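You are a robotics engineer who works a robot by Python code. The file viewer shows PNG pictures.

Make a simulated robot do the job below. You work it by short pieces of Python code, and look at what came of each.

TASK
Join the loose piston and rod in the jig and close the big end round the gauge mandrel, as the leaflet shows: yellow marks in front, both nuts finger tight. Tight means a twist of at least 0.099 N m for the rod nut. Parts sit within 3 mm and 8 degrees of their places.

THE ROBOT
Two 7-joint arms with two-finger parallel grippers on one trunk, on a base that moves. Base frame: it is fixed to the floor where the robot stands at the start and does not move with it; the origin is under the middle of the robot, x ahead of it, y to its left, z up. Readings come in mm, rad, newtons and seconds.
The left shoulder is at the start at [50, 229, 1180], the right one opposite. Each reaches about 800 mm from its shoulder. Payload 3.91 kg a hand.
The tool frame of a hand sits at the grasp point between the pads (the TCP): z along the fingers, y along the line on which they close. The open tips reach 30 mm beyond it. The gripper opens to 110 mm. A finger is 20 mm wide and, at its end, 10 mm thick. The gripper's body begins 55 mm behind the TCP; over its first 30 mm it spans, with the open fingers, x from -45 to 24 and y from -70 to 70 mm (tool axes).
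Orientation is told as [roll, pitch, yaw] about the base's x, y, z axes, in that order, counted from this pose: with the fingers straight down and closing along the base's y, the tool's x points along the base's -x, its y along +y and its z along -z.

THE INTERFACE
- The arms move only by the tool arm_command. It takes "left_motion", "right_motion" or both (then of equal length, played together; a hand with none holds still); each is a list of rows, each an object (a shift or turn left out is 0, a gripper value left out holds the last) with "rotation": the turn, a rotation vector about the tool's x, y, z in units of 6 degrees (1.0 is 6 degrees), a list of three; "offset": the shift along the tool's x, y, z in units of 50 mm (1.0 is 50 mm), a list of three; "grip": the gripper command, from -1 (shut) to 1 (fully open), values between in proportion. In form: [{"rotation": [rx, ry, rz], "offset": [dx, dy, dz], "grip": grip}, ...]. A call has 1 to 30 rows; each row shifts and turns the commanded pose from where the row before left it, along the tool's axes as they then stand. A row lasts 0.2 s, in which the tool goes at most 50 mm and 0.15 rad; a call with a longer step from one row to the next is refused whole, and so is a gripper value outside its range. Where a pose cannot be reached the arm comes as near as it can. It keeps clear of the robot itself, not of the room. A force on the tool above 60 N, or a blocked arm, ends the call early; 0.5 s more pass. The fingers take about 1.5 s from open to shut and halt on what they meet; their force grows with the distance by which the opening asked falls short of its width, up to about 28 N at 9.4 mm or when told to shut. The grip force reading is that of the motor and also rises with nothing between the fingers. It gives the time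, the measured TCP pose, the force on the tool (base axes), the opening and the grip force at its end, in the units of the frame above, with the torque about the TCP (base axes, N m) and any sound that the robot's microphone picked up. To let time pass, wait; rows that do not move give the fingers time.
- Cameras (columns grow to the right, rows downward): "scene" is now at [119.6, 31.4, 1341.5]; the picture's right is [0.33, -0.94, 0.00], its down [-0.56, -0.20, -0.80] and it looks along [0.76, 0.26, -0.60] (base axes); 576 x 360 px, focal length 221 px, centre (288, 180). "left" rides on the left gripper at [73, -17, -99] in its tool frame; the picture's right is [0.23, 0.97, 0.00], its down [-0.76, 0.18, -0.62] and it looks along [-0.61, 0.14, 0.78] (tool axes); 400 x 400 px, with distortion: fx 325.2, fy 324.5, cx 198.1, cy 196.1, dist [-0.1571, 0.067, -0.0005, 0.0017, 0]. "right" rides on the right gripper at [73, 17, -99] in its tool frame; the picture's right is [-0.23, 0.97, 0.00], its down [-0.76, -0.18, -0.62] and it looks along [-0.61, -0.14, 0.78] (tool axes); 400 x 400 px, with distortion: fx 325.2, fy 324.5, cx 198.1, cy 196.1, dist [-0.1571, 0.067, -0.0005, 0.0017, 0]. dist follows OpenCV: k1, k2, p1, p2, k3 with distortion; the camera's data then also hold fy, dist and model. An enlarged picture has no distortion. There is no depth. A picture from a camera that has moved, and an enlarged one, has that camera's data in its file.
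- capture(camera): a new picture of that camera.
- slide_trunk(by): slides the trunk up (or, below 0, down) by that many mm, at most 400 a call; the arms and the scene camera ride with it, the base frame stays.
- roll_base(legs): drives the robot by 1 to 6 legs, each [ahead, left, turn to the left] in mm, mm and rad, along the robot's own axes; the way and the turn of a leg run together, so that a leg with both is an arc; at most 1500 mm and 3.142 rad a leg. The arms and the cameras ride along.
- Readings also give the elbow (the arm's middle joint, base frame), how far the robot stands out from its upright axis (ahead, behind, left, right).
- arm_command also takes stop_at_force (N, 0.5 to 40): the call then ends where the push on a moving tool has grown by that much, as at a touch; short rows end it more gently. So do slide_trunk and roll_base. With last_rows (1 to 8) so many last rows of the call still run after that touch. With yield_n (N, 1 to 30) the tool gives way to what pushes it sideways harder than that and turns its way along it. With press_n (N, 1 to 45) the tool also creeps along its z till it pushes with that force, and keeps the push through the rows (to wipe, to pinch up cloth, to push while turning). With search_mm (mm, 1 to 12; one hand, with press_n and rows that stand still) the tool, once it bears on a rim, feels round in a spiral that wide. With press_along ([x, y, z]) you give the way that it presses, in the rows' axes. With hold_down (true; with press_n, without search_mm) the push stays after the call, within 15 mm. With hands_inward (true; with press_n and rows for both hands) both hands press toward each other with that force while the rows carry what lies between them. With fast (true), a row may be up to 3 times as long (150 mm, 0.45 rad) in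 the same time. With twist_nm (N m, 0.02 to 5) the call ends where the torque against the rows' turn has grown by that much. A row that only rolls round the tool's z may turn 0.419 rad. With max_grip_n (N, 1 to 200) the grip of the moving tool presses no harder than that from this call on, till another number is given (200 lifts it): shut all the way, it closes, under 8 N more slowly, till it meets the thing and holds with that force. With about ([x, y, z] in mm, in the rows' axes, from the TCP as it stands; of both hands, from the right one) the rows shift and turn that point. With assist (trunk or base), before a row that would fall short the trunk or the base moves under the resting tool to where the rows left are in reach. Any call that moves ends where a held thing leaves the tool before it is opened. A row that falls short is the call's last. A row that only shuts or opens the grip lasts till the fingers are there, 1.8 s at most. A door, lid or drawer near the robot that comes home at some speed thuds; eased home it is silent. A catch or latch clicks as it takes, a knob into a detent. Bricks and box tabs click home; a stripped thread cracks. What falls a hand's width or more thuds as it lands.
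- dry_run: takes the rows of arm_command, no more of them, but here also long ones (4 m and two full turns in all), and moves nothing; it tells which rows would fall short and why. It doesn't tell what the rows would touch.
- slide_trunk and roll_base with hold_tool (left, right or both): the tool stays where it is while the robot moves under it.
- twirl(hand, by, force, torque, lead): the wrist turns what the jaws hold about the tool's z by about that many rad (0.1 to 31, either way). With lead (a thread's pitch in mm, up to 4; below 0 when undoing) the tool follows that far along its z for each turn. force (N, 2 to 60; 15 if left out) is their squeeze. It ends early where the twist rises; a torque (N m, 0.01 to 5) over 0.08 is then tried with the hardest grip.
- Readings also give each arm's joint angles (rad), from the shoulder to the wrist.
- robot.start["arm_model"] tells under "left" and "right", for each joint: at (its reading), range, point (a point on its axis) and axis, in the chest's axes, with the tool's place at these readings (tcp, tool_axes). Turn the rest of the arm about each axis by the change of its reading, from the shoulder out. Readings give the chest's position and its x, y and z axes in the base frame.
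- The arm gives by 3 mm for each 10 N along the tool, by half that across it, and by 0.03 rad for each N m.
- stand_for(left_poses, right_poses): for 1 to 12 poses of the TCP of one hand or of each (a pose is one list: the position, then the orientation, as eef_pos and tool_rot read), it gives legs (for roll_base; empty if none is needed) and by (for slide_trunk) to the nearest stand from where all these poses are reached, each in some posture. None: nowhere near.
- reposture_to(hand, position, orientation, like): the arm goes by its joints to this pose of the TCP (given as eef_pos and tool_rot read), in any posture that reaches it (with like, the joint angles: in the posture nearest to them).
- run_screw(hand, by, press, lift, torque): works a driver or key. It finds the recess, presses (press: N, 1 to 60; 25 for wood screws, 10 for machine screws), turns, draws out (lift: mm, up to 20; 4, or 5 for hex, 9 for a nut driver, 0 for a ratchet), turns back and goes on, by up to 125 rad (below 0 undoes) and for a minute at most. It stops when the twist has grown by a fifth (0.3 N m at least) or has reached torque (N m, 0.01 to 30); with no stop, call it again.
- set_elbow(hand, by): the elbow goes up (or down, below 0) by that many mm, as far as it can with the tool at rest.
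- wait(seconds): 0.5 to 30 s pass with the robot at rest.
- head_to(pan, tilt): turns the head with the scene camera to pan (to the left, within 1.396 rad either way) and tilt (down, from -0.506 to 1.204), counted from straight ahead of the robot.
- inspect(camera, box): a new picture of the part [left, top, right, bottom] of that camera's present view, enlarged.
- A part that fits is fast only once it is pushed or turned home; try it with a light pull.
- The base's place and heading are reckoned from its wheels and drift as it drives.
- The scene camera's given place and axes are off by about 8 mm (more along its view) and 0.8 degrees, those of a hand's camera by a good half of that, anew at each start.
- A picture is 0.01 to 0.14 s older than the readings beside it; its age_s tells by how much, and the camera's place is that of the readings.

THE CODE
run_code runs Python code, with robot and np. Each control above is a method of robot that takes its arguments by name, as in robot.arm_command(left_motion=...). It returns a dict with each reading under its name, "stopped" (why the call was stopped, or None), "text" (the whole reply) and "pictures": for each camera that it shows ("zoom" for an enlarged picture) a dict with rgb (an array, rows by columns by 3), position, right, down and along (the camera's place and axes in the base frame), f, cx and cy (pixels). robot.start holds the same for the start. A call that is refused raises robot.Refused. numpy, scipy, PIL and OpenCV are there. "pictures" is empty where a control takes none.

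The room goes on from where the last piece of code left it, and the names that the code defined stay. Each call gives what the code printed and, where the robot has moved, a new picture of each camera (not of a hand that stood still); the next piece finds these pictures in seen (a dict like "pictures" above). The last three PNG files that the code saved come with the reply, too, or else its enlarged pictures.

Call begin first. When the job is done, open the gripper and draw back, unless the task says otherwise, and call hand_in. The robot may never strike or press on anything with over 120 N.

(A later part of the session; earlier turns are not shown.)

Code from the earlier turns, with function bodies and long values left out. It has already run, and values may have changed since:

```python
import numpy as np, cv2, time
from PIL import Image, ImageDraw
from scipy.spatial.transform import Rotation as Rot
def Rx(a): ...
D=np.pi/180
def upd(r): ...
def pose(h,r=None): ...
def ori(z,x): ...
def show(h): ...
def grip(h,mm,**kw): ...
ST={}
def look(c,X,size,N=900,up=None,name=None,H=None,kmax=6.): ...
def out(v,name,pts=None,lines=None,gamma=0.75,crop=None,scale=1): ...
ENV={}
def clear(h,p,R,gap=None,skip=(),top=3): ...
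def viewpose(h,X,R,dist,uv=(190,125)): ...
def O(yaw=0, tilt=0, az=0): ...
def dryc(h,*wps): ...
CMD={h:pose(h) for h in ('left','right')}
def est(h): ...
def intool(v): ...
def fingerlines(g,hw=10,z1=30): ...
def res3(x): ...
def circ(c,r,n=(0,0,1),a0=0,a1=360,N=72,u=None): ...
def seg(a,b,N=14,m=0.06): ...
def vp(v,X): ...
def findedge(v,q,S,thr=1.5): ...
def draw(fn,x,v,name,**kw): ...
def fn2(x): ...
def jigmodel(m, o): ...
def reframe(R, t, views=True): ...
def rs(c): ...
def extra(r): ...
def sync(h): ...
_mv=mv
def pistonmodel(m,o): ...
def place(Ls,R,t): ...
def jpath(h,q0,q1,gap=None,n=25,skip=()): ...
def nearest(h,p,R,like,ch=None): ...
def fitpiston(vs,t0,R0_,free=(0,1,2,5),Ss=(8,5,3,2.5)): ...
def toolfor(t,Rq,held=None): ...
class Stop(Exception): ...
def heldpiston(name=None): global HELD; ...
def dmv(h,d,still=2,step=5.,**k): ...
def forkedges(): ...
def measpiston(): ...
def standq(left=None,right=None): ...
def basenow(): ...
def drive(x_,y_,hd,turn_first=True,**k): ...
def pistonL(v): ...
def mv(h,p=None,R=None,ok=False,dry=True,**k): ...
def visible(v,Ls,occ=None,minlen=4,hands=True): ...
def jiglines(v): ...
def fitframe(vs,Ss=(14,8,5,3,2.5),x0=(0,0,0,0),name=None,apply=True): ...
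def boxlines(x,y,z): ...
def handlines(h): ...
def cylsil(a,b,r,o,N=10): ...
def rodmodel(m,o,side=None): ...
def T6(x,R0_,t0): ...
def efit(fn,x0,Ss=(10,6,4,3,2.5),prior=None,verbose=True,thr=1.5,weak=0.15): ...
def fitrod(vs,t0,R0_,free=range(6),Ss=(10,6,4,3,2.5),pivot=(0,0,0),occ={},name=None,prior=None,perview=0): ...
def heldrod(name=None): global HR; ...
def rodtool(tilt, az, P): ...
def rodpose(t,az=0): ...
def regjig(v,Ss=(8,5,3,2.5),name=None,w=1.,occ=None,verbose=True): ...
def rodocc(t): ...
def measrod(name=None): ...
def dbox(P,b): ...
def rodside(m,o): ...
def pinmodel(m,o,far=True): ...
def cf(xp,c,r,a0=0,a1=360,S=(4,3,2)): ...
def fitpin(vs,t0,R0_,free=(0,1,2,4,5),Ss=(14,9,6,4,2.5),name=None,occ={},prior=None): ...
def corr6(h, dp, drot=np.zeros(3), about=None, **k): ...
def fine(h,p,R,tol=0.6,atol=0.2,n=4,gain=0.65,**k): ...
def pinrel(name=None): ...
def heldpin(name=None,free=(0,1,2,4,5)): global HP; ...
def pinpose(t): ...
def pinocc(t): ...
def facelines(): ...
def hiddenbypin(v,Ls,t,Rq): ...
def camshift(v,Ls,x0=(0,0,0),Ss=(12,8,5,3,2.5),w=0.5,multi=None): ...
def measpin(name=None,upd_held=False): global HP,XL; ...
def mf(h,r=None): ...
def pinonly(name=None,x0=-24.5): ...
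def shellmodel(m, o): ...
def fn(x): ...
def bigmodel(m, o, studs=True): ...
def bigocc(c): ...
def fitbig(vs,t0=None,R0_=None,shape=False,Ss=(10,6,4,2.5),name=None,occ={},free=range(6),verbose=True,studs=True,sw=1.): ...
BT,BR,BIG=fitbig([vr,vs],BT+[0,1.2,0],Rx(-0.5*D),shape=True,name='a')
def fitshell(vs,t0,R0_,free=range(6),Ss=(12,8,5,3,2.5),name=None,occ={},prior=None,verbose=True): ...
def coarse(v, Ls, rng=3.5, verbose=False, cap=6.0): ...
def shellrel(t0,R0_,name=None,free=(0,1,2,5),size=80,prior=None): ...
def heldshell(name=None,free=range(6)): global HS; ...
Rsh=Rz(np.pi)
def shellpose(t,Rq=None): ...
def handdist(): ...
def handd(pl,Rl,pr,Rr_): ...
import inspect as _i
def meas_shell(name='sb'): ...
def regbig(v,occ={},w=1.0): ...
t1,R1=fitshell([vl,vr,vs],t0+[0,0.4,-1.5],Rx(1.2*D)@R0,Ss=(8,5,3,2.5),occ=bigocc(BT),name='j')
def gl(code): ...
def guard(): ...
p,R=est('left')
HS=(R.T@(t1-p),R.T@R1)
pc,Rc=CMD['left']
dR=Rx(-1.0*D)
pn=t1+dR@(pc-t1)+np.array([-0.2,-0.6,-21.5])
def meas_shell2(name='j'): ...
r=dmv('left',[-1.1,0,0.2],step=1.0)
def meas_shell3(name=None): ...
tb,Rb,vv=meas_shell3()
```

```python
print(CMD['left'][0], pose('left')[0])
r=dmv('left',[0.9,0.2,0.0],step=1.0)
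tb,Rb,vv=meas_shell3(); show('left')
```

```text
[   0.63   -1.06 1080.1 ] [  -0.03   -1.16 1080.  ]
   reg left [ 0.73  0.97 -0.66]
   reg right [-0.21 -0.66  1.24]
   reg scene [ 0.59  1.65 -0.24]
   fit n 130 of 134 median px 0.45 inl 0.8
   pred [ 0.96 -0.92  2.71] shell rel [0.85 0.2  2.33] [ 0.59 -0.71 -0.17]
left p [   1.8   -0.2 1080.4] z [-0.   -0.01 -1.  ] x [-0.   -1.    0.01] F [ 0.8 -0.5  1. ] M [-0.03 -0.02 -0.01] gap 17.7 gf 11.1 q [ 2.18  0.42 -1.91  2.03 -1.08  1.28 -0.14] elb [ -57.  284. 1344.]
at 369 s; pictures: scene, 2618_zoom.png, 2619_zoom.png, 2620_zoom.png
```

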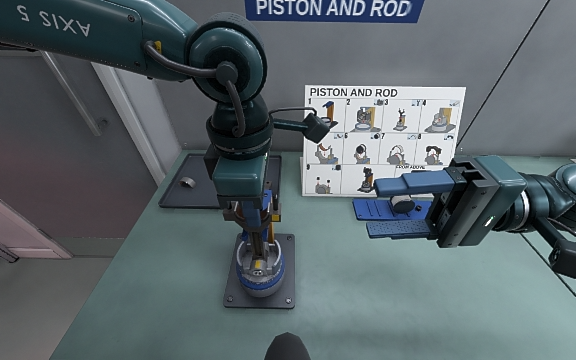

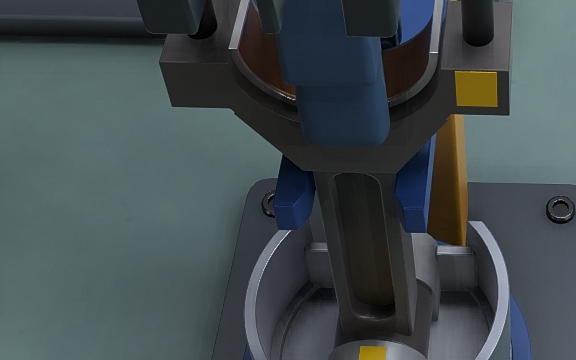

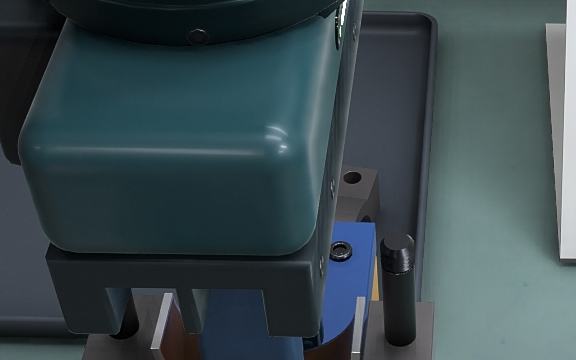

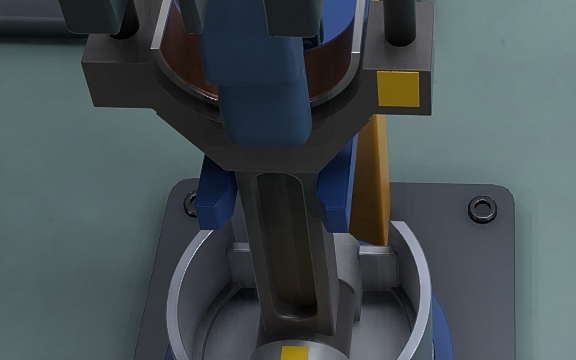

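```python
r=dmv('left',[-0.35,0,0.0],step=1.0)
tb,Rb,vv=meas_shell3(); show('left')
out(vv[1],'oR',crop=(200,330,650,720),scale=1)
```

```text
reg left [ 0.66  0.82 -0.12]
   reg right [-0.25 -0.74  1.24]
   reg scene [ 0.63  1.67 -0.26]
   fit n 132 of 143 median px 0.39 inl 0.78
   pred [-0.14 -0.75  2.11] shell rel [0.21 0.33 1.55] [-1.1   0.64  0.65]
left p [   1.    -0.1 1079.3] z [-0.   -0.01 -1.  ] x [-0.   -1.    0.01] F [-1.2 -0.2 -0.2] M [-0.   -0.01 -0.01] gap 17.7 gf 10.9 q [ 2.19  0.42 -1.91  2.03 -1.08  1.28 -0.14] elb [ -54.  286. 1342.]
at 370 s; pictures: scene, oR.png
```

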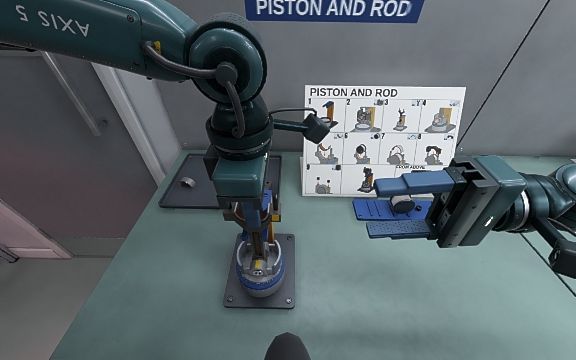

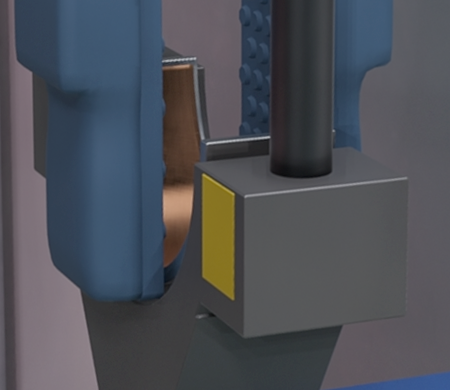

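```python
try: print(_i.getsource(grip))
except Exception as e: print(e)
r=grip('left',30)
print(r['text'][-400:])
show('left')
vr=look('right',BT+[0,0,0],90,N=700,name='aR'); vl=look('left',BT+[0,-5,-5],90,N=700,name='aL')
```

```text
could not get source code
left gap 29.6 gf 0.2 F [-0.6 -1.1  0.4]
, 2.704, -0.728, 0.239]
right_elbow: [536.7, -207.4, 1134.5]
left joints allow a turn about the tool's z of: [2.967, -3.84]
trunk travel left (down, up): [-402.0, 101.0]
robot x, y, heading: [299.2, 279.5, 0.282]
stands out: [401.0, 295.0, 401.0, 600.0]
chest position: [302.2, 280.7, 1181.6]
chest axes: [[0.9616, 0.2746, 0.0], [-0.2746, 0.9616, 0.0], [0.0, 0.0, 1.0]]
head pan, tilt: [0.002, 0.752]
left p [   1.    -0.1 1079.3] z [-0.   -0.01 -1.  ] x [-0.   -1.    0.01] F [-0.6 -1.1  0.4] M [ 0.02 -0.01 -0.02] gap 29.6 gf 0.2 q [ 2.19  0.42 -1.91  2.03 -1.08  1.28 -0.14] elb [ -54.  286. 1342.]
at 371 s; pictures: scene, left, aR.png, aL.png
```

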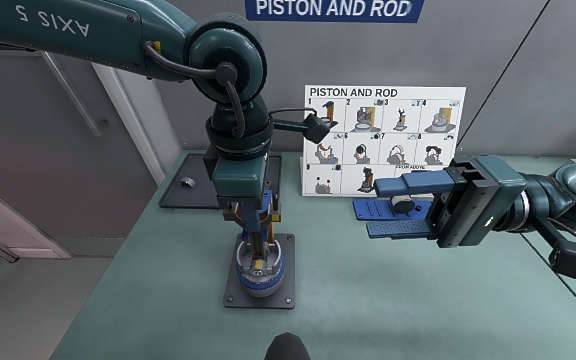

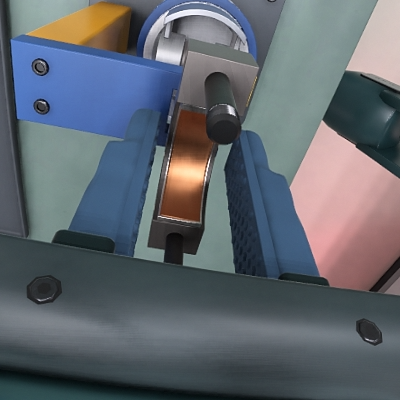

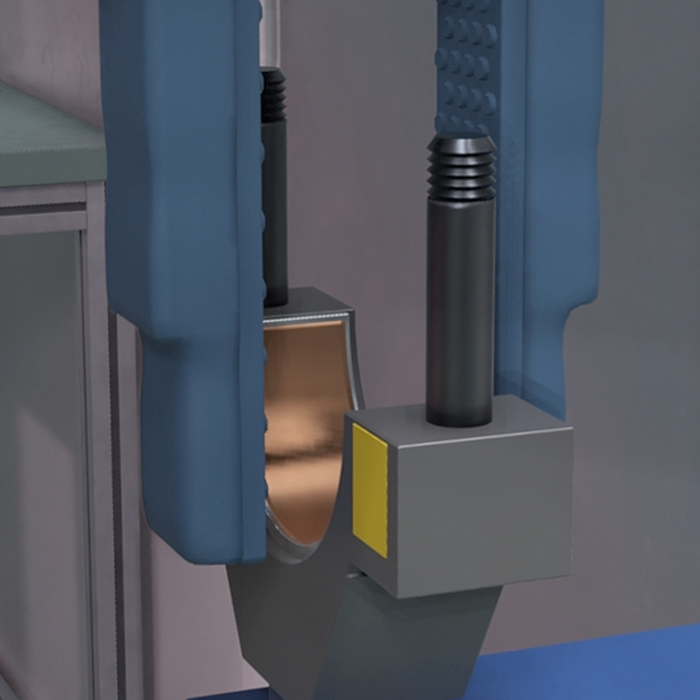

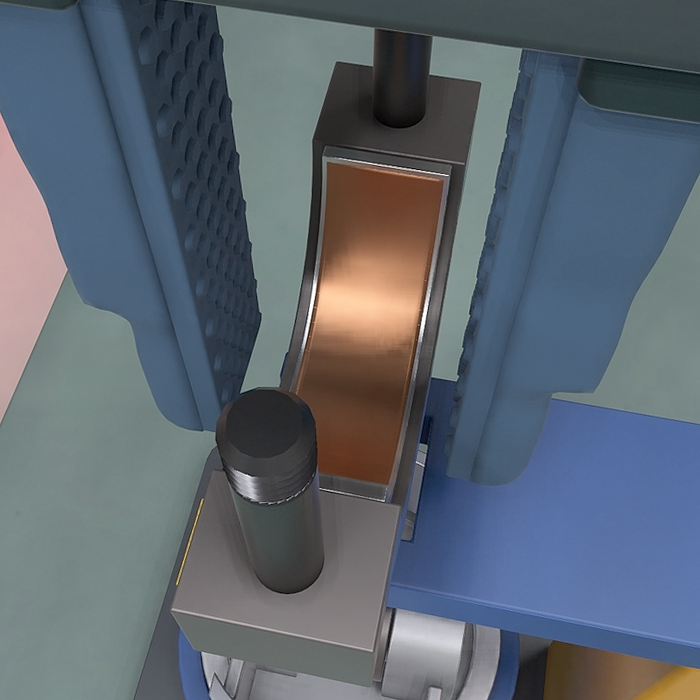

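```python
dmv('left',[0,0,45],step=12,stop_at_force=4)
grip('left',60)
vv=[look('left',BT+[0,-5,0],110,N=800),look('right',BT+[0,0,5],110,N=800),look('scene',BT+[0,0,0],130,N=700)]
for v_ in vv: 
    fitbig([v_],BT+[0,-1.5,0],free=[0,1,2,3],Ss=(8,5,3,2.5))
tB,RB,m_=fitbig(vv,BT+[0,-1.5,0],Ss=(8,5,3,2.5))
out(vv[2],'oS'); out(vv[0],'oL')
```

```text
left gap 59.7 gf 0.2 F [-0.7 -0.5  0.3]
   fit n 120 of 279 median px 0.37 inl 0.84
   big end at [   1.24    0.17 1071.32] rot [-0.33  0.11 -0.16] 
   fit n 225 of 239 median px 0.34 inl 0.85
   big end at [   1.13    1.79 1069.84] rot [ 0.2   0.11 -0.16] 
   fit n 213 of 217 median px 0.31 inl 0.86
   big end at [   0.81   -0.47 1070.23] rot [-0.01  0.11 -0.16] 
   fit n 542 of 735 median px 0.5 inl 0.7
   big end at [   0.18   -0.65 1070.71] rot [ 0.18 -0.32 -0.37]
at 374 s; pictures: scene, left, oS.png, oL.png
```

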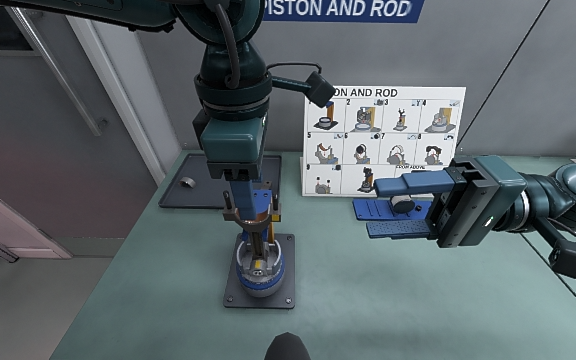

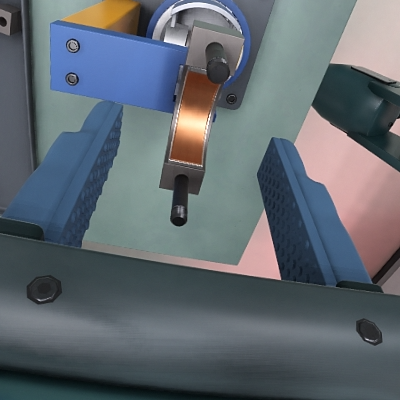

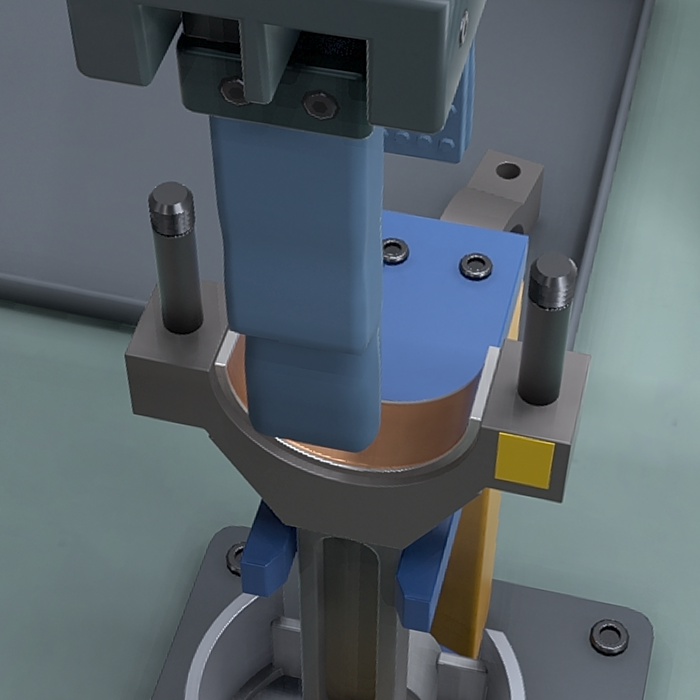

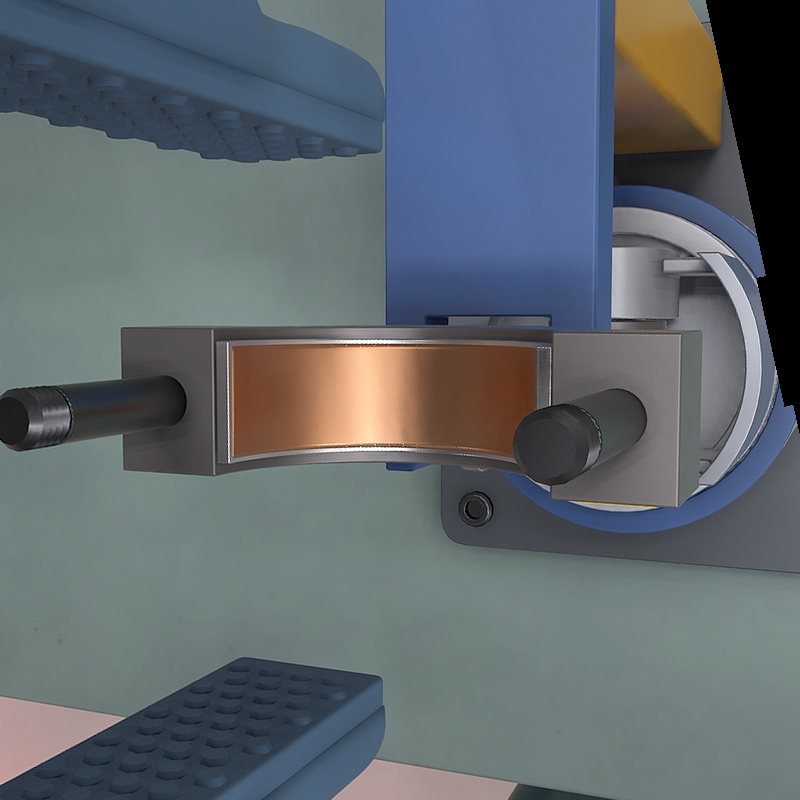

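```python
BT=np.array([0.65,-0.55,1070.9]); BR=Rot.from_rotvec(np.array([0.15,0.0,-0.25])*D).as_matrix()
dmv('left',[0,0,25],step=25)
mv('left',[70,130,1150],O(90,0),check=10)
print(ENV.keys())
for k,b in ENV.items(): print(k,b)
r=robot.inspect(camera='scene',box=[303,130,385,198]); Image.fromarray(r['pictures']['zoom']['rgb']).resize((1100,int(1100*r['pictures']['zoom']['rgb'].shape[0]/r['pictures']['zoom']['rgb'].shape[1]))).save('l1.png')
r=robot.inspect(camera='scene',box=[375,130,457,180]); Image.fromarray(r['pictures']['zoom']['rgb']).resize((1100,int(1100*r['pictures']['zoom']['rgb'].shape[0]/r['pictures']['zoom']['rgb'].shape[1]))).save('l2.png')
```

```text
left p [  69.9  131.7 1147.2] err [-0.1  1.7 -2.8] rerr [-0.11  0.23 -0.28] F [ 0.2  0.4 -0. ] M [ 0.02  0.01 -0.03] gap 59.7 q [ 2.24  0.76 -1.91  1.84 -1.08  1.58 -0.58] elb [-102.  377. 1325.]
dict_keys(['table', 'plate', 'nest', 'fork', 'post', 'wall', 'holder', 'piston', 'tray', 'cap', 'rod', 'big', 'mandrel', 'nuts', 'leaf0', 'leaf1', 'leaf2', 'leaf3', 'leaf4', 'leaf5', 'leaf6', 'leaf7', 'leaf8', 'leaf9', 'leaf10', 'leaf11', 'leaf12', 'leaf13', 'shellU', 'rim'])
table ([-148, -1500, 800], [470, 360, 850])
plate ([-65, -70, 850], [100, 70, 863])
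nest ('cyl', 0, 0, 48, 850, 903)
fork ([-16, -20, 1007.5], [90, 20, 1022])
post ([62, -20, 850], [90, 20, 1020])
wall ([457, -1500, 800], [500, 400, 2000])
holder ([150, -465, 850], [222, -235, 858.4])
piston ('cyl', 0, 0, 41, 894, 946)
tray ([182, -25, 850], [422, 303, 854])
cap ([182, -3, 850], [270, 33, 888])
rod ([-11, -12, 924], [11, 12, 1030])
big ([-12, -43, 1028], [12, 43, 1106])
mandrel ([166, -383, 850], [206, -323, 916])
nuts ([175, -453, 850], [195, -395, 875])
leaf0 ([234.0, -515, 850], [400, -88, 870])
leaf1 ([243.04, -515, 870], [400, -88, 890])
leaf2 ([252.08, -515, 890], [400, -88, 910])
leaf3 ([261.12, -515, 910], [400, -88, 930])
leaf4 ([270.16, -515, 930], [400, -88, 950])
leaf5 ([279.2, -515, 950], [400, -88, 970])
leaf6 ([288.24, -515, 970], [400, -88, 990])
leaf7 ([297.28, -515, 990], [400, -88, 1010])
leaf8 ([306.32, -515, 1010], [400, -88, 1030])
leaf9 ([315.36, -515, 1030], [400, -88, 1050])
leaf10 ([324.4, -515, 1050], [400, -88, 1070])
leaf11 ([333.44, -515, 1070], [400, -88, 1090])
leaf12 ([342.48, -515, 1090], [400, -88, 1110])
leaf13 ([351.52, -515, 1110], [400, -88, 1130])
shellU ([245, 225, 850], [300, 285, 882])
rim ([180, -25, 850], [190, 303, 863])
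at 376 s; pictures: scene, left, l1.png, l2.png
```

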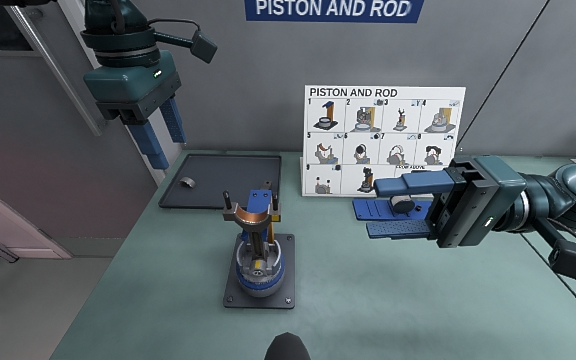

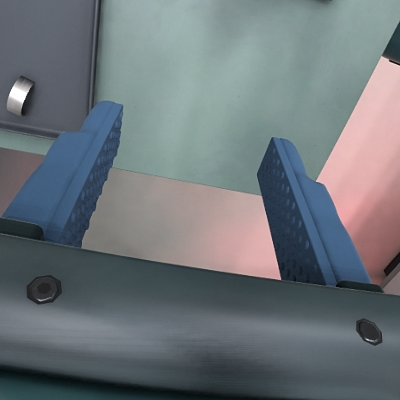

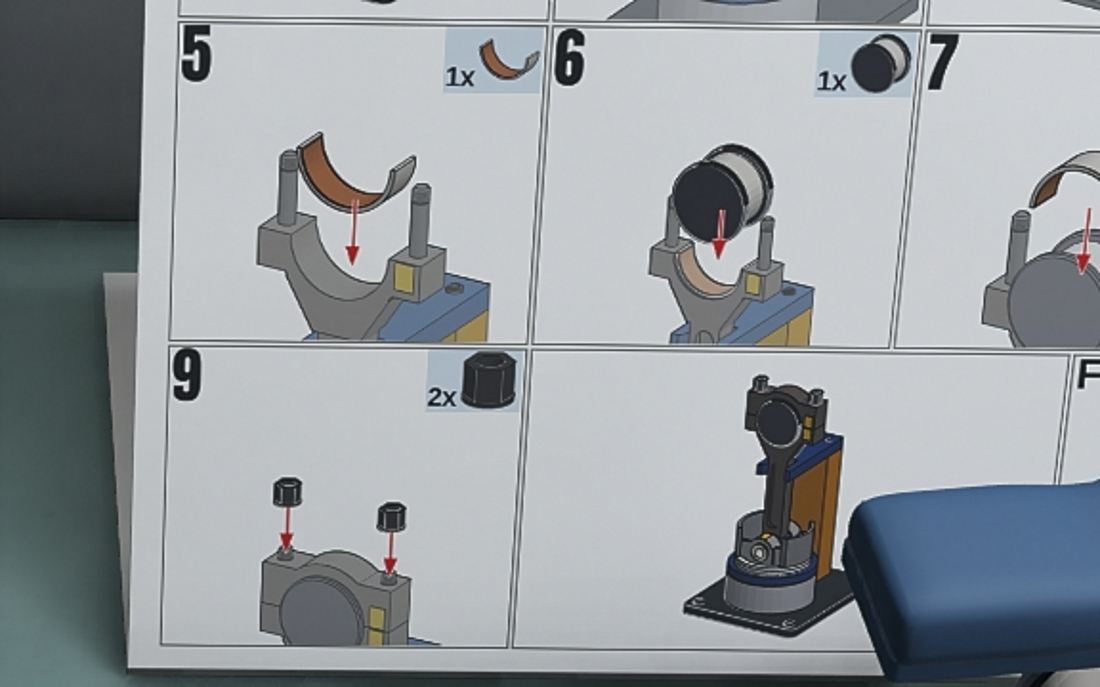

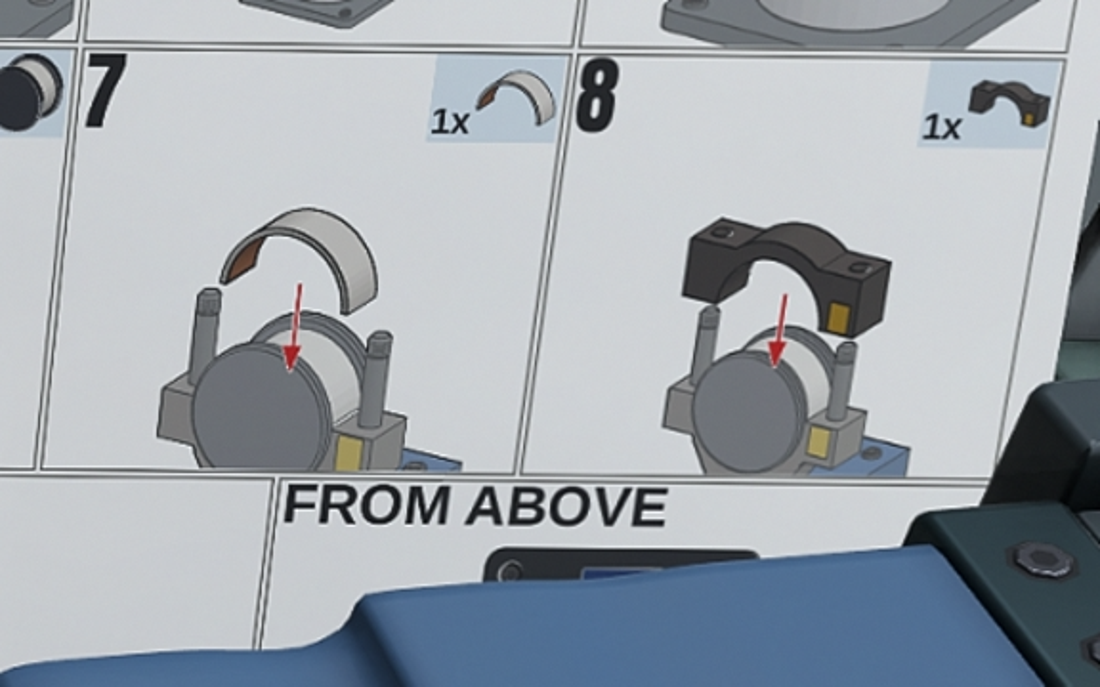

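```python
print([ (j['range']) for j in robot.start['arm_model']['right']['joints']] if 'joints' in robot.start['arm_model']['right'] else robot.start['arm_model']['right'])
for yaw in (90,-90):
    print('yaw',yaw)
    W=[([0,-260,1150],ori([0,0.7,-0.7],[-0.7*0-1,0,0])),([60,-300,1120],O(0,0)),([150,-353,1020],O(yaw,0)),([186,-353,900],O(yaw,0)),([150,-353,1020],O(yaw,0)),([0,-100,1170],O(yaw,0)),([0,0,1150],O(yaw,0)),([0,0,1085],O(yaw,0))]
    try: dryc('right',*W)
    except Exception as e: print(e)
```

```text
{'at': [1.96995, 0.34889, -1.42209, 1.47376, -1.20882, 1.87745, -1.93156], 'range': [[-1.15192, 2.96706], [-0.40143, 2.56563], [-2.56563, 2.56563], [0.03491, 2.51327], [-2.86234, 2.86234], [-2.00713, 2.00713], [-3.00197, 3.00197]], 'point': [[50.0, -164.6, 0.0], [50.0, -229.0, 0.0], [130.5, -260.8, 34.0], [323.5, -316.4, 118.6], [372.6, -239.4, 154.3], [441.3, -57.5, 215.9], [441.3, -57.5, 160.9]], 'axis': [[0.0, -1.0, 0.0], [0.3886, 0.0, -0.9214], [0.8659, -0.3419, 0.3652], [-0.431, -0.1392, 0.8916], [0.3367, 0.8918, 0.302], [-0.9355, 0.3532, 0.0002], [-0.0001, 0.0002, -1.0]], 'slides': [False, False, False, False, False, False, False], 'tcp': [441.3, -57.4, 25.9], 'tool_axes': [[-1.0, 0.0002, 0.0001], [0.0002, 1.0, 0.0002], [-0.0001, 0.0002, -1.0]]}
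yaw 90
every row is in reach
yaw -90
every row is in reach
at 376 s; pictures: scene
```

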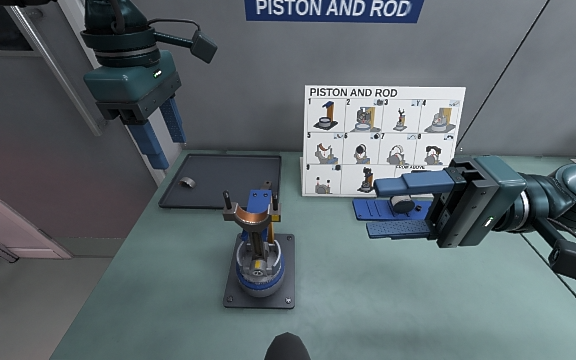

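```python
qn=np.array(ST['right_joints']) if 'right_joints' in ST else None
print([k for k in ST if 'joint' in k])
q0=[1.97,0.35,-1.42,1.47,-1.2,1.88,-1.93]
for yaw in (90,-90,0):
    for P_ in ([186,-353,900],[0,0,1085]):
        try: print(yaw,P_,nearest('right',P_,O(yaw,0),qn if qn is not None else [0.47,1.4,-0.55,2.35,2.7,-0.73,0.24]),'|',nearest('right',P_,O(yaw,0),q0))
        except Exception as e: print(e)
```

```text
['left_joint angles', 'right_joint angles', "left joints allow a turn about the tool's z of", "right joints allow a turn about the tool's z of"]
90 [186, -353, 900] (array([ 1.06,  0.78, -1.06,  1.41,  1.2 , -1.64, -1.04]), 1.2353452330202261e-16) | (array([ 1.5 ,  0.83, -1.76,  1.41, -1.58,  1.33, -3.  ]), 1.1229520029885047)
90 [0, 0, 1085] (array([ 1.59,  0.09, -1.29,  1.77,  1.65, -1.84,  0.13]), 9.642821169030683e-16) | (array([ 1.65,  0.1 , -1.35,  1.77, -1.44,  1.78, -3.  ]), 0.013364215726319855)
-90 [186, -353, 900] (array([ 1.03,  0.77, -1.  ,  1.41,  1.17, -1.67,  2.09]), 9.540588151581382e-16) | (array([ 1.51,  0.83, -1.77,  1.41, -1.57,  1.32, -0.98]), 5.870278408859332e-16)
-90 [0, 0, 1085] (array([ 2.26,  0.06, -1.94,  1.77,  2.23, -1.2 ,  3.  ]), 0.03201929572058794) | (array([ 1.99,  0.12, -1.68,  1.77, -1.17,  1.44,  0.04]), 5.070640958098183e-16)
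0 [186, -353, 900] (array([ 1.1 ,  0.8 , -1.12,  1.41,  1.24, -1.61,  0.54]), 9.489926706836422e-16) | (array([ 1.44,  0.84, -1.65,  1.41, -1.63,  1.37, -2.56]), 6.642662595835721e-16)
0 [0, 0, 1085] (array([ 1.67,  0.11, -1.37,  1.77,  1.71, -1.76,  1.7 ]), 7.882840863975597e-16) | (array([ 1.84,  0.13, -1.53,  1.77, -1.3 ,  1.59, -1.48]), 9.26391535296275e-17)
at 376 s; pictures: none, as the robot has not moved
```

```python
mv('right',[0,-260,1150],ori([0,0.7,-0.7],[-1,0,0]),check=15)
mv('right',[70,-300,1100],O(20,0),check=15)
grip('right',80)
MC=np.array([186,-353,886.])
p,R=viewpose('right',MC,O(20,0),210),O(20,0)
print(p)
p=p[0] if isinstance(p,tuple) else p
print(clear('right',p,R))
```

```text
right p [   0.3 -261.6 1151.2] err [ 0.3 -1.6  1.2] rerr [ 0.21 -0.17 -0.58] F [-0.1 -0.3  0.4] M [-0.   -0.01 -0.02] gap 70.2 q [ 1.01  1.28 -0.56  2.14  2.21 -1.43  0.92] elb [-196. -577. 1146.]
right p [  70.  -302.5 1100.3] err [ 0.  -2.5  0.3] rerr [ 0.4   0.08 -0.41] F [ 0.2 -0.2 -0.6] M [-0.   -0.01 -0.04] gap 70.2 q [ 1.52  0.97 -1.16  1.94  1.69 -1.92  0.66] elb [-101. -529. 1184.]
right gap 80.2 gf 0.0 F [0.8 0.3 0.3]
[ 167.68 -350.18  975.31]
[(29.3, 'f-', 'mandrel'), (32.5, 'f+', 'mandrel'), (66.6, 'body', 'leaf7')]
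at 381 s; pictures: scene, right
```

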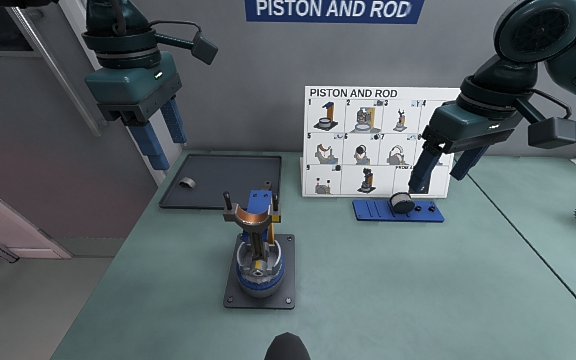

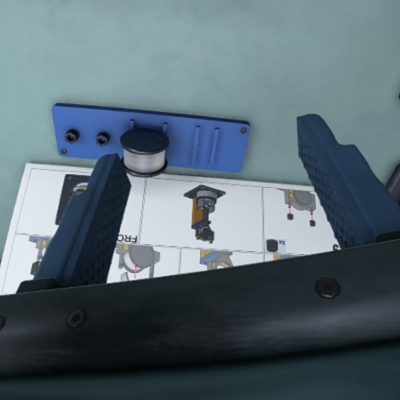

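```python
mv('right',[160,-350,985],O(20,0),check=15)
va=look('right',MC,100,N=800,name='ma')
vn1=look('right',[185,-424,866],80,N=800,name='na')
mv('right',[186,-360,985],O(90,0),check=15)
vb=look('right',MC,100,N=800,name='mb')
```

```text
right p [ 158.9 -352.4  984.9] err [-1.1 -2.4 -0.1] rerr [ 0.36  0.19 -0.36] F [ 0.7 -0.5 -0.8] M [ 0.02  0.   -0.04] gap 80.2 q [ 1.38  0.93 -1.33  1.59  1.46 -1.66  0.3 ] elb [ -92. -519. 1152.]
right p [ 183.2 -361.4  985.2] err [-2.8 -1.4  0.2] rerr [ 0.34 -0.29 -0.28] F [-0.1  0.2 -0.1] M [ 0.01 -0.01 -0.02] gap 80.2 q [ 1.41  0.88 -1.36  1.46  1.46 -1.64 -0.99] elb [ -79. -508. 1153.]
at 385 s; pictures: scene, right, ma.png, na.png, mb.png
```

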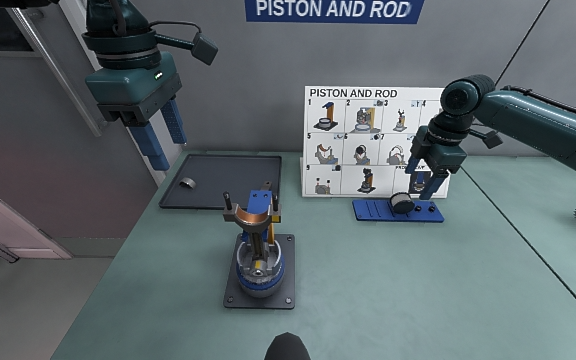

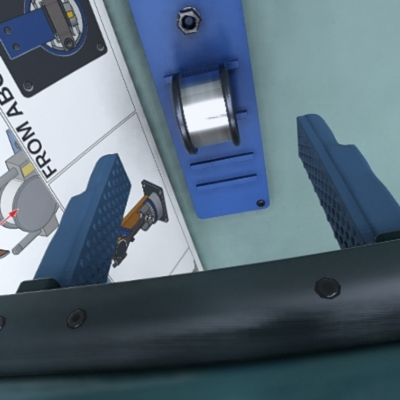

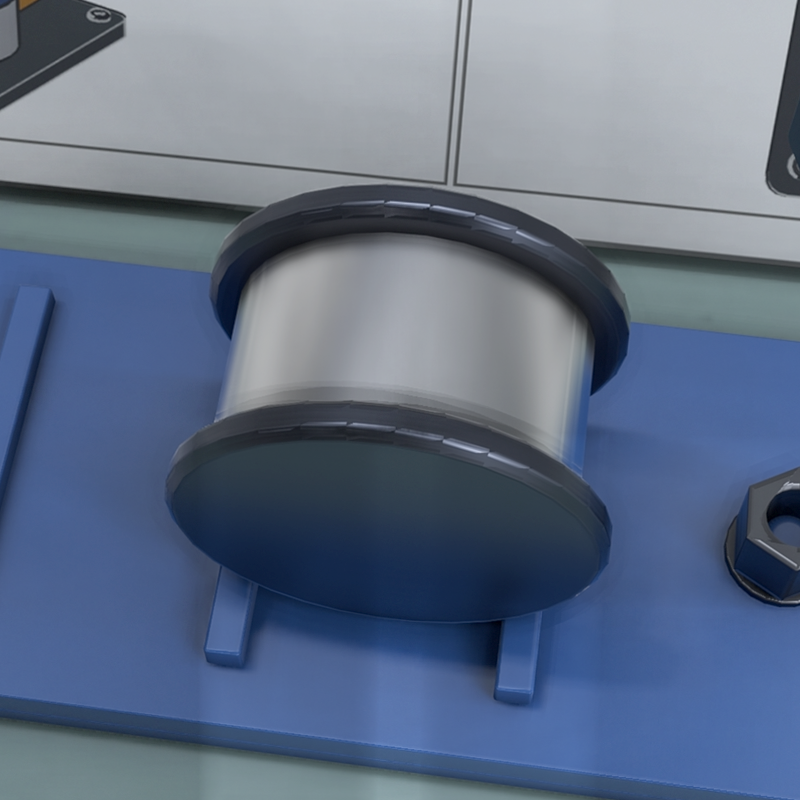

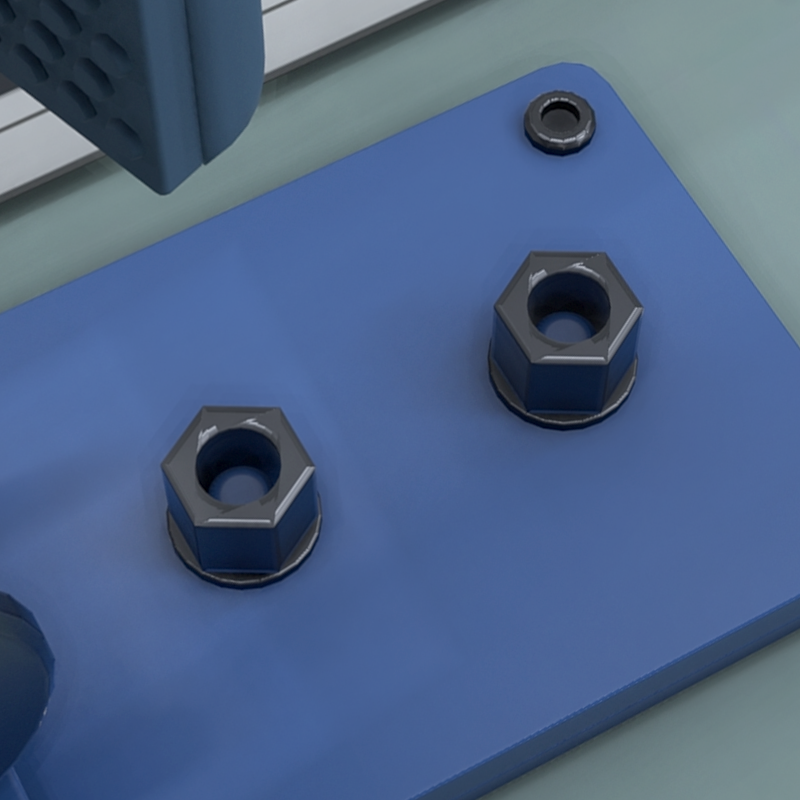

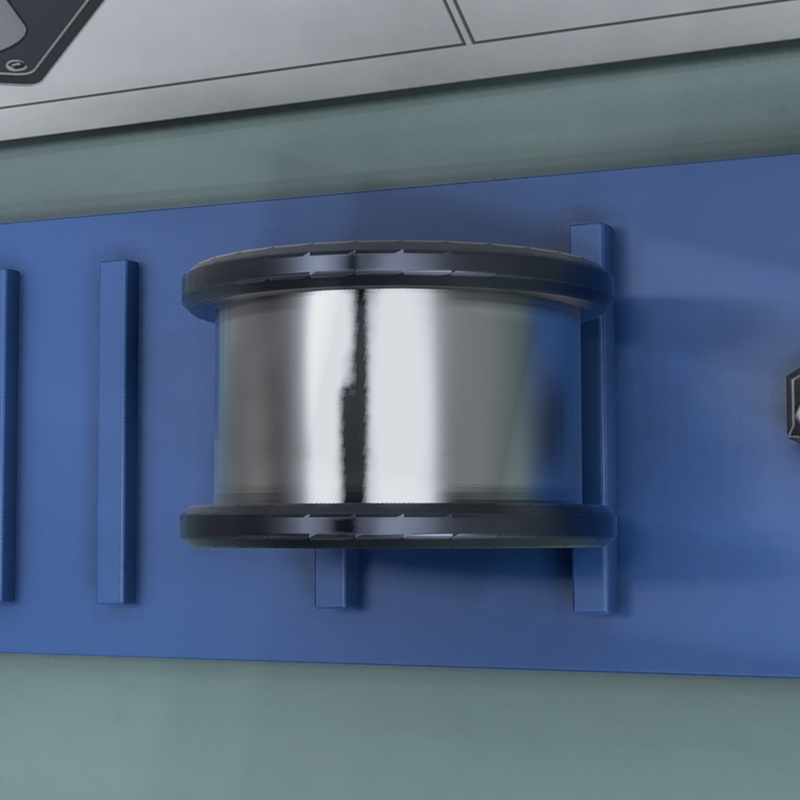

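```python
from scipy.spatial import ConvexHull
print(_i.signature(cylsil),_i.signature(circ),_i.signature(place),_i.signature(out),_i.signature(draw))
MAN=np.array([22.9,12.6,27.2,17.6,1.2])  # rj, hi, rf, ho, chamfer
def manprof(m,s):
    rj,hi,rf,ho,c=m; return [(s*hi,rf-c),(s*(hi+c),rf),(s*(ho-c),rf),(s*ho,rf-c)]
ANG=np.radians(np.arange(0,360,3.))
def manhid(P,o,m):
    # hidden by the mandrel itself (mandrel's frame)
    rj,hi,rf,ho,c=m; d=o-P; d/=np.linalg.norm(d,axis=1)[:,None]; ts=np.arange(1.0,70,0.7); Q=P[:,None]+d[:,None]*ts[None,:,None]
    x=abs(Q[...,0]); r=np.hypot(Q[...,1],Q[...,2]); e=0.25
    ins=((x<hi+1)&(r<rj-e))|((x>hi+e)&(x<ho-e)&(r<rf-e)&(r-rf+c+np.maximum(hi+c-x,x-ho+c)<c-e))
    return ins.any(1)
def manspec(v,t,R,m,occ={},hands=True):
    o=R.T@(v['position']-t); spec=[]
    for s in(1,-1):
        pr=manprof(m,s); P=np.vstack([np.c_[np.full(len(ANG),x),r*np.cos(ANG),r*np.sin(ANG)] for x,r in pr]); q=vp(v,P@R.T+t); h=ConvexHull(q).vertices
        on=np.zeros(len(P),bool); on[h]=True; on&=~manhid(P,o,m)
        for k in range(4): spec.append(('c',s,k,on[k*len(ANG):(k+1)*len(ANG)]))
        P=np.c_[np.full(len(ANG),s*m[1]),m[0]*np.cos(ANG),m[0]*np.sin(ANG)]; on=~manhid(P,o,m)&(s*(s*m[1]-o[0])>3)&((P[:,1:]*(o[1:]-P[:,1:])).sum(1)>0.3*m[0]*np.linalg.norm(o))
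        spec.append(('j',s,0,on))
    res=[]
    def runs(on):
        idx=np.where(on)[0]
        if len(idx)==0: return []
        rr=np.split(idx,np.where(np.diff(idx)>1)[0]+1)
        if len(rr)>1 and rr[0][0]==0 and rr[-1][-1]==len(on)-1: rr=[np.r_[rr[-1],rr[0]]]+rr[1:-1]
        return [r for r in rr if len(r)>=4]
    for kind,s,k,on in spec:
        for r in runs(on): res.append((kind,s,k,r))
    for k,L in enumerate(cylsil([-m[1]+1,0,0],[m[1]-1,0,0],m[0],o,20)):
        on=~manhid(L,o,m); idx=np.where(on)[0]
        if len(idx)>=4: res.append(('s',0,k,idx))
    fin=[]
    for sp in res:
        L=manline(sp,m,o)@R.T+t
        for V in visible(v,[L],occ,hands=hands):
            i=int(np.argmin(np.linalg.norm(L-V[0],axis=1))); fin.append(sp[:3]+(sp[3][i:i+len(V)],))
    return fin
def manline(sp,m,o):
    kind,s,k,idx=sp
    if kind=='s': return cylsil([-m[1]+1,0,0],[m[1]-1,0,0],m[0],o,20)[k][idx]
    x,r=manprof(m,s)[k] if kind=='c' else (s*m[1],m[0]); a=ANG[idx]
    return np.c_[np.full(len(a),x),r*np.cos(a),r*np.sin(a)]
def manlines(v,t,R,m=None,occ={}):
    m=MAN if m is None else m
    return [manline(sp,m,R.T@(v['position']-t))@R.T+t for sp in manspec(v,t,R,m,occ)]
def fitman(vv,t,R,shape=False,free=(0,1,2,4,5),Ss=(10,6,4,2.5),occ={},name=None,prior=None,verbose=True):
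    free=list(free); nf=len(free); m0=MAN.copy(); t=np.array(t,float)
    S=[manspec(v,t,R,m0,occ) for v in vv]
    def P(x):
        y=np.zeros(6); y[free]=x[:nf]; m=m0.copy()
        if shape: m=m+x[nf:]
        return t+y[:3],Rot.from_rotvec(y[3:]/100).as_matrix()@R,m
    def fn(x):
        t_,R_,m=P(x); return [(v,manline(sp,m,R_.T@(v['position']-t_))@R_.T+t_) for v,ss in zip(vv,S) for sp in ss]
    x=efit(fn,np.zeros(nf+(5 if shape else 0)),Ss,prior=prior,verbose=verbose); t_,R_,m=P(x)
    if name:
        for i,v in enumerate(vv): draw(fn,x,v,name+str(i))
    if verbose: print('   mandrel at',t_,'axis',R_[:,0].round(3),m if shape else '')
    return t_,R_,m
tm=np.array([186.5,-352.8,885.5]); Rm=np.eye(3)
for v_,n in((va,'a'),(vb,'b')): out(v_,'o'+n,lines=manlines(v_,tm,Rm))
```

```text
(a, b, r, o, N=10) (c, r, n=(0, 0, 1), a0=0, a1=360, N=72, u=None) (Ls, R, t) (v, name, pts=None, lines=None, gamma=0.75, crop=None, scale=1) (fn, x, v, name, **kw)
at 385 s; pictures: oa.png, ob.png
```

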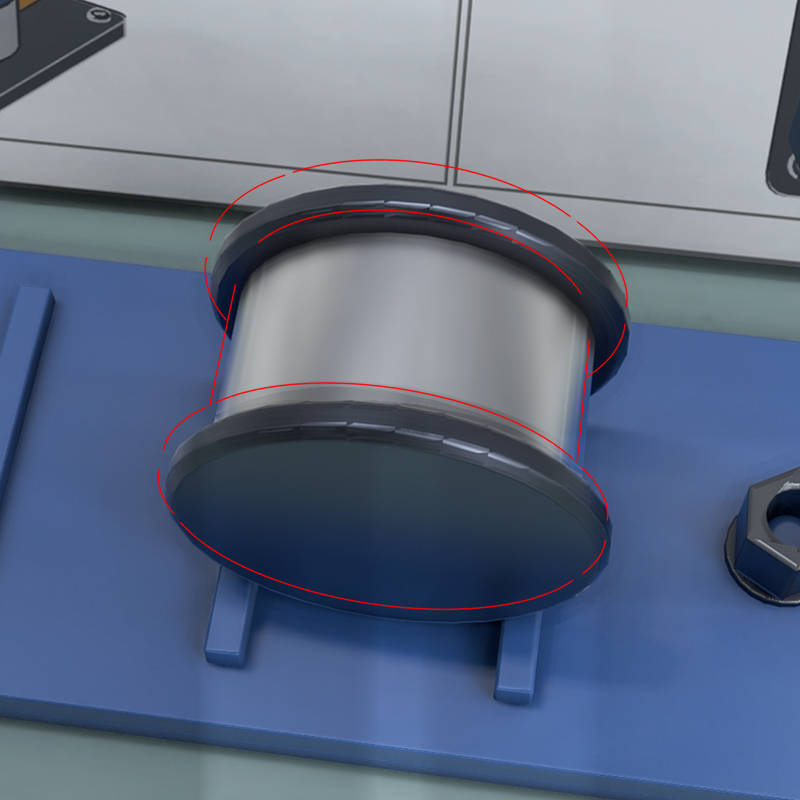

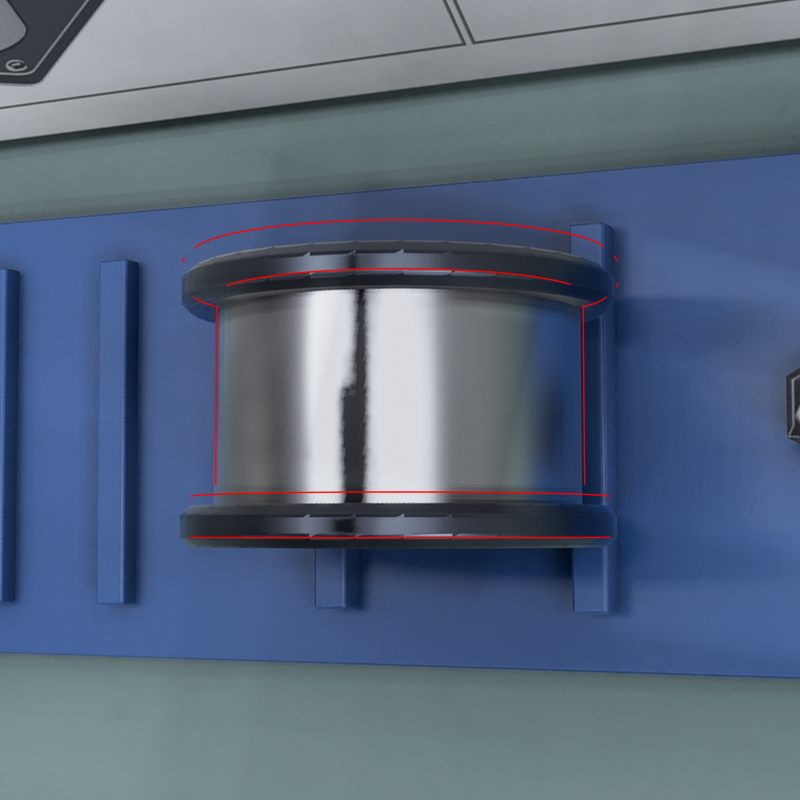

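```python
MAN=np.array([22.9,12.1,27.0,17.1,1.2])
tm,Rm,m_=fitman([va,vb],[184.7,-352.9,884.6],np.eye(3),Ss=(12,8,5,3))
tm,Rm,m_=fitman([va,vb],tm,Rm,shape=True,Ss=(6,4,2.5),name='m'); print(m_)
```

```text
fit n 496 of 553 median px 0.48 inl 0.74
   mandrel at [ 184.8  -353.59  884.07] axis [1. 0. 0.] 
   fit n 468 of 553 median px 0.37 inl 0.85
   mandrel at [ 184.87 -353.57  883.89] axis [ 1. -0.  0.] [22.99 12.15 27.16 17.11  1.29]
[22.99 12.15 27.16 17.11  1.29]
at 385 s; pictures: m0.png, m1.png
```

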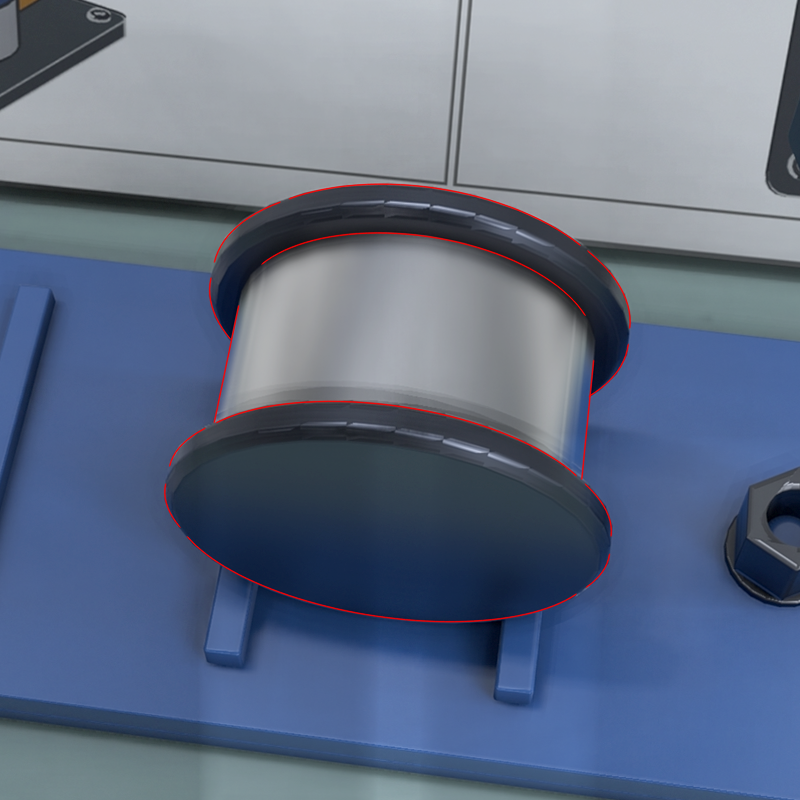

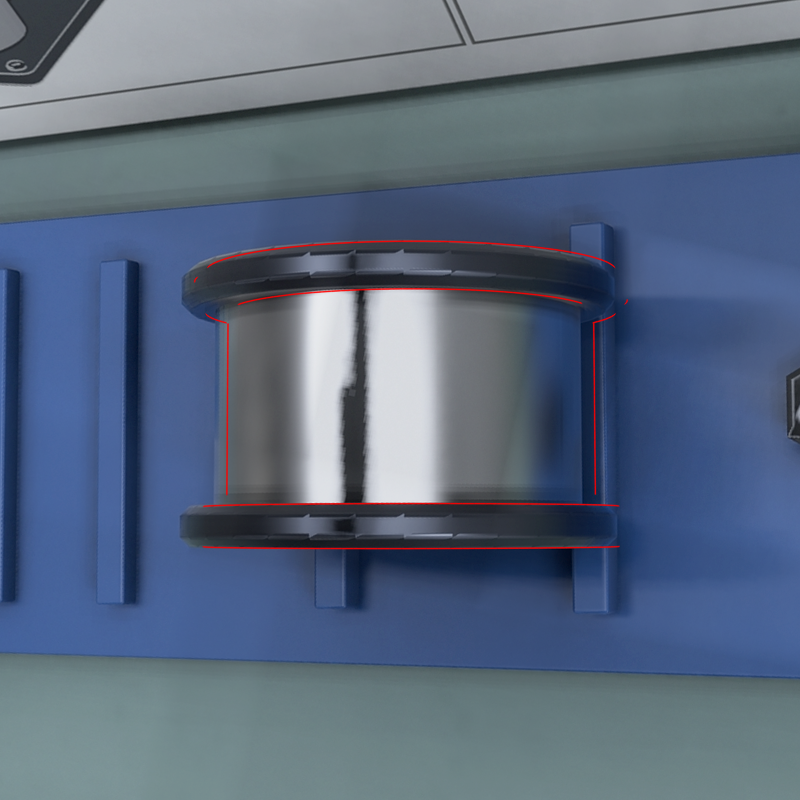

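```python
MAN=np.array([23.0,12.1,27.1,17.1,1.27])
tm=np.array([184.9,-352.8,885.0])
grip('right',58)
print(clear('right',tm+[0,0,12],O(90,0),top=5))
mv('right',tm+[0,0,62],O(90,0),check=5)
fine('right',tm+[0,0,62],O(90,0))
mv('right',CMD['right'][0]+[0,0,-49],None,step=10,stop_at_force=4)
def manrel(h,t,R,name=None,free=(0,1,2,4,5),size=90,prior=None):
    v=look(h,t,size,N=750)
    d=coarse(v,manlines(v,t,R),verbose=True)
    t,R,_=fitman([v],t+d,R,free=free,Ss=(6,4,2.5),name=name,prior=prior); p,Rt=v['avg']
    print('   in tool',Rt.T@(t-p),'axis in tool',(Rt.T@R[:,0]).round(3)); return t,R,(Rt.T@(t-p),Rt.T@R)
t_,R_,h_=manrel('right',tm,np.eye(3),'m',prior=lambda x:[x[2]*3])
```

```text
right gap 58.2 gf 0.0 F [-1.  -1.2  0.3]
[(8.0, 'f-', 'mandrel'), (8.6, 'f+', 'holder'), (8.6, 'f-', 'holder'), (10.0, 'f-', 'leaf0'), (10.2, 'f+', 'mandrel')]
right p [ 182.9 -353.5  947.5] err [-2.  -0.7  0.5] rerr [ 0.34 -0.17 -0.4 ] F [ 0.3 -0.1 -0.5] M [-0.01 -0.01 -0.01] gap 58.2 q [ 1.35  0.86 -1.37  1.45  1.43 -1.57 -0.98] elb [ -80. -504. 1142.]
right fine 4 at [ 184.12 -352.45  945.57] err [-0.78  0.35 -1.43] rerr [-0.01  0.15 -0.06] F [-0.6  0.3 -0.5] q [ 1.37  0.86 -1.41  1.45  1.44 -1.57 -0.98]
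right p [ 184.  -352.1  898. ] err [-0.1  0.4  1.4] rerr [ 0.01  0.08 -0.05] F [-0.4  0.3 -0.3] M [ 0.    0.01 -0.02] gap 58.2 q [ 1.29  0.84 -1.43  1.41  1.4  -1.47 -0.99] elb [ -75. -500. 1122.]
   coarse [0.09 0.52 0.37] 2.15 0.99
   fit n 263 of 265 median px 0.34 inl 0.84
   mandrel at [ 185.   -352.05  885.21] axis [ 1.  0. -0.] 
   in tool [-0.86 -1.1  12.15] axis in tool [-0. -1. -0.]
at 392 s; pictures: scene, right, m0.png
```

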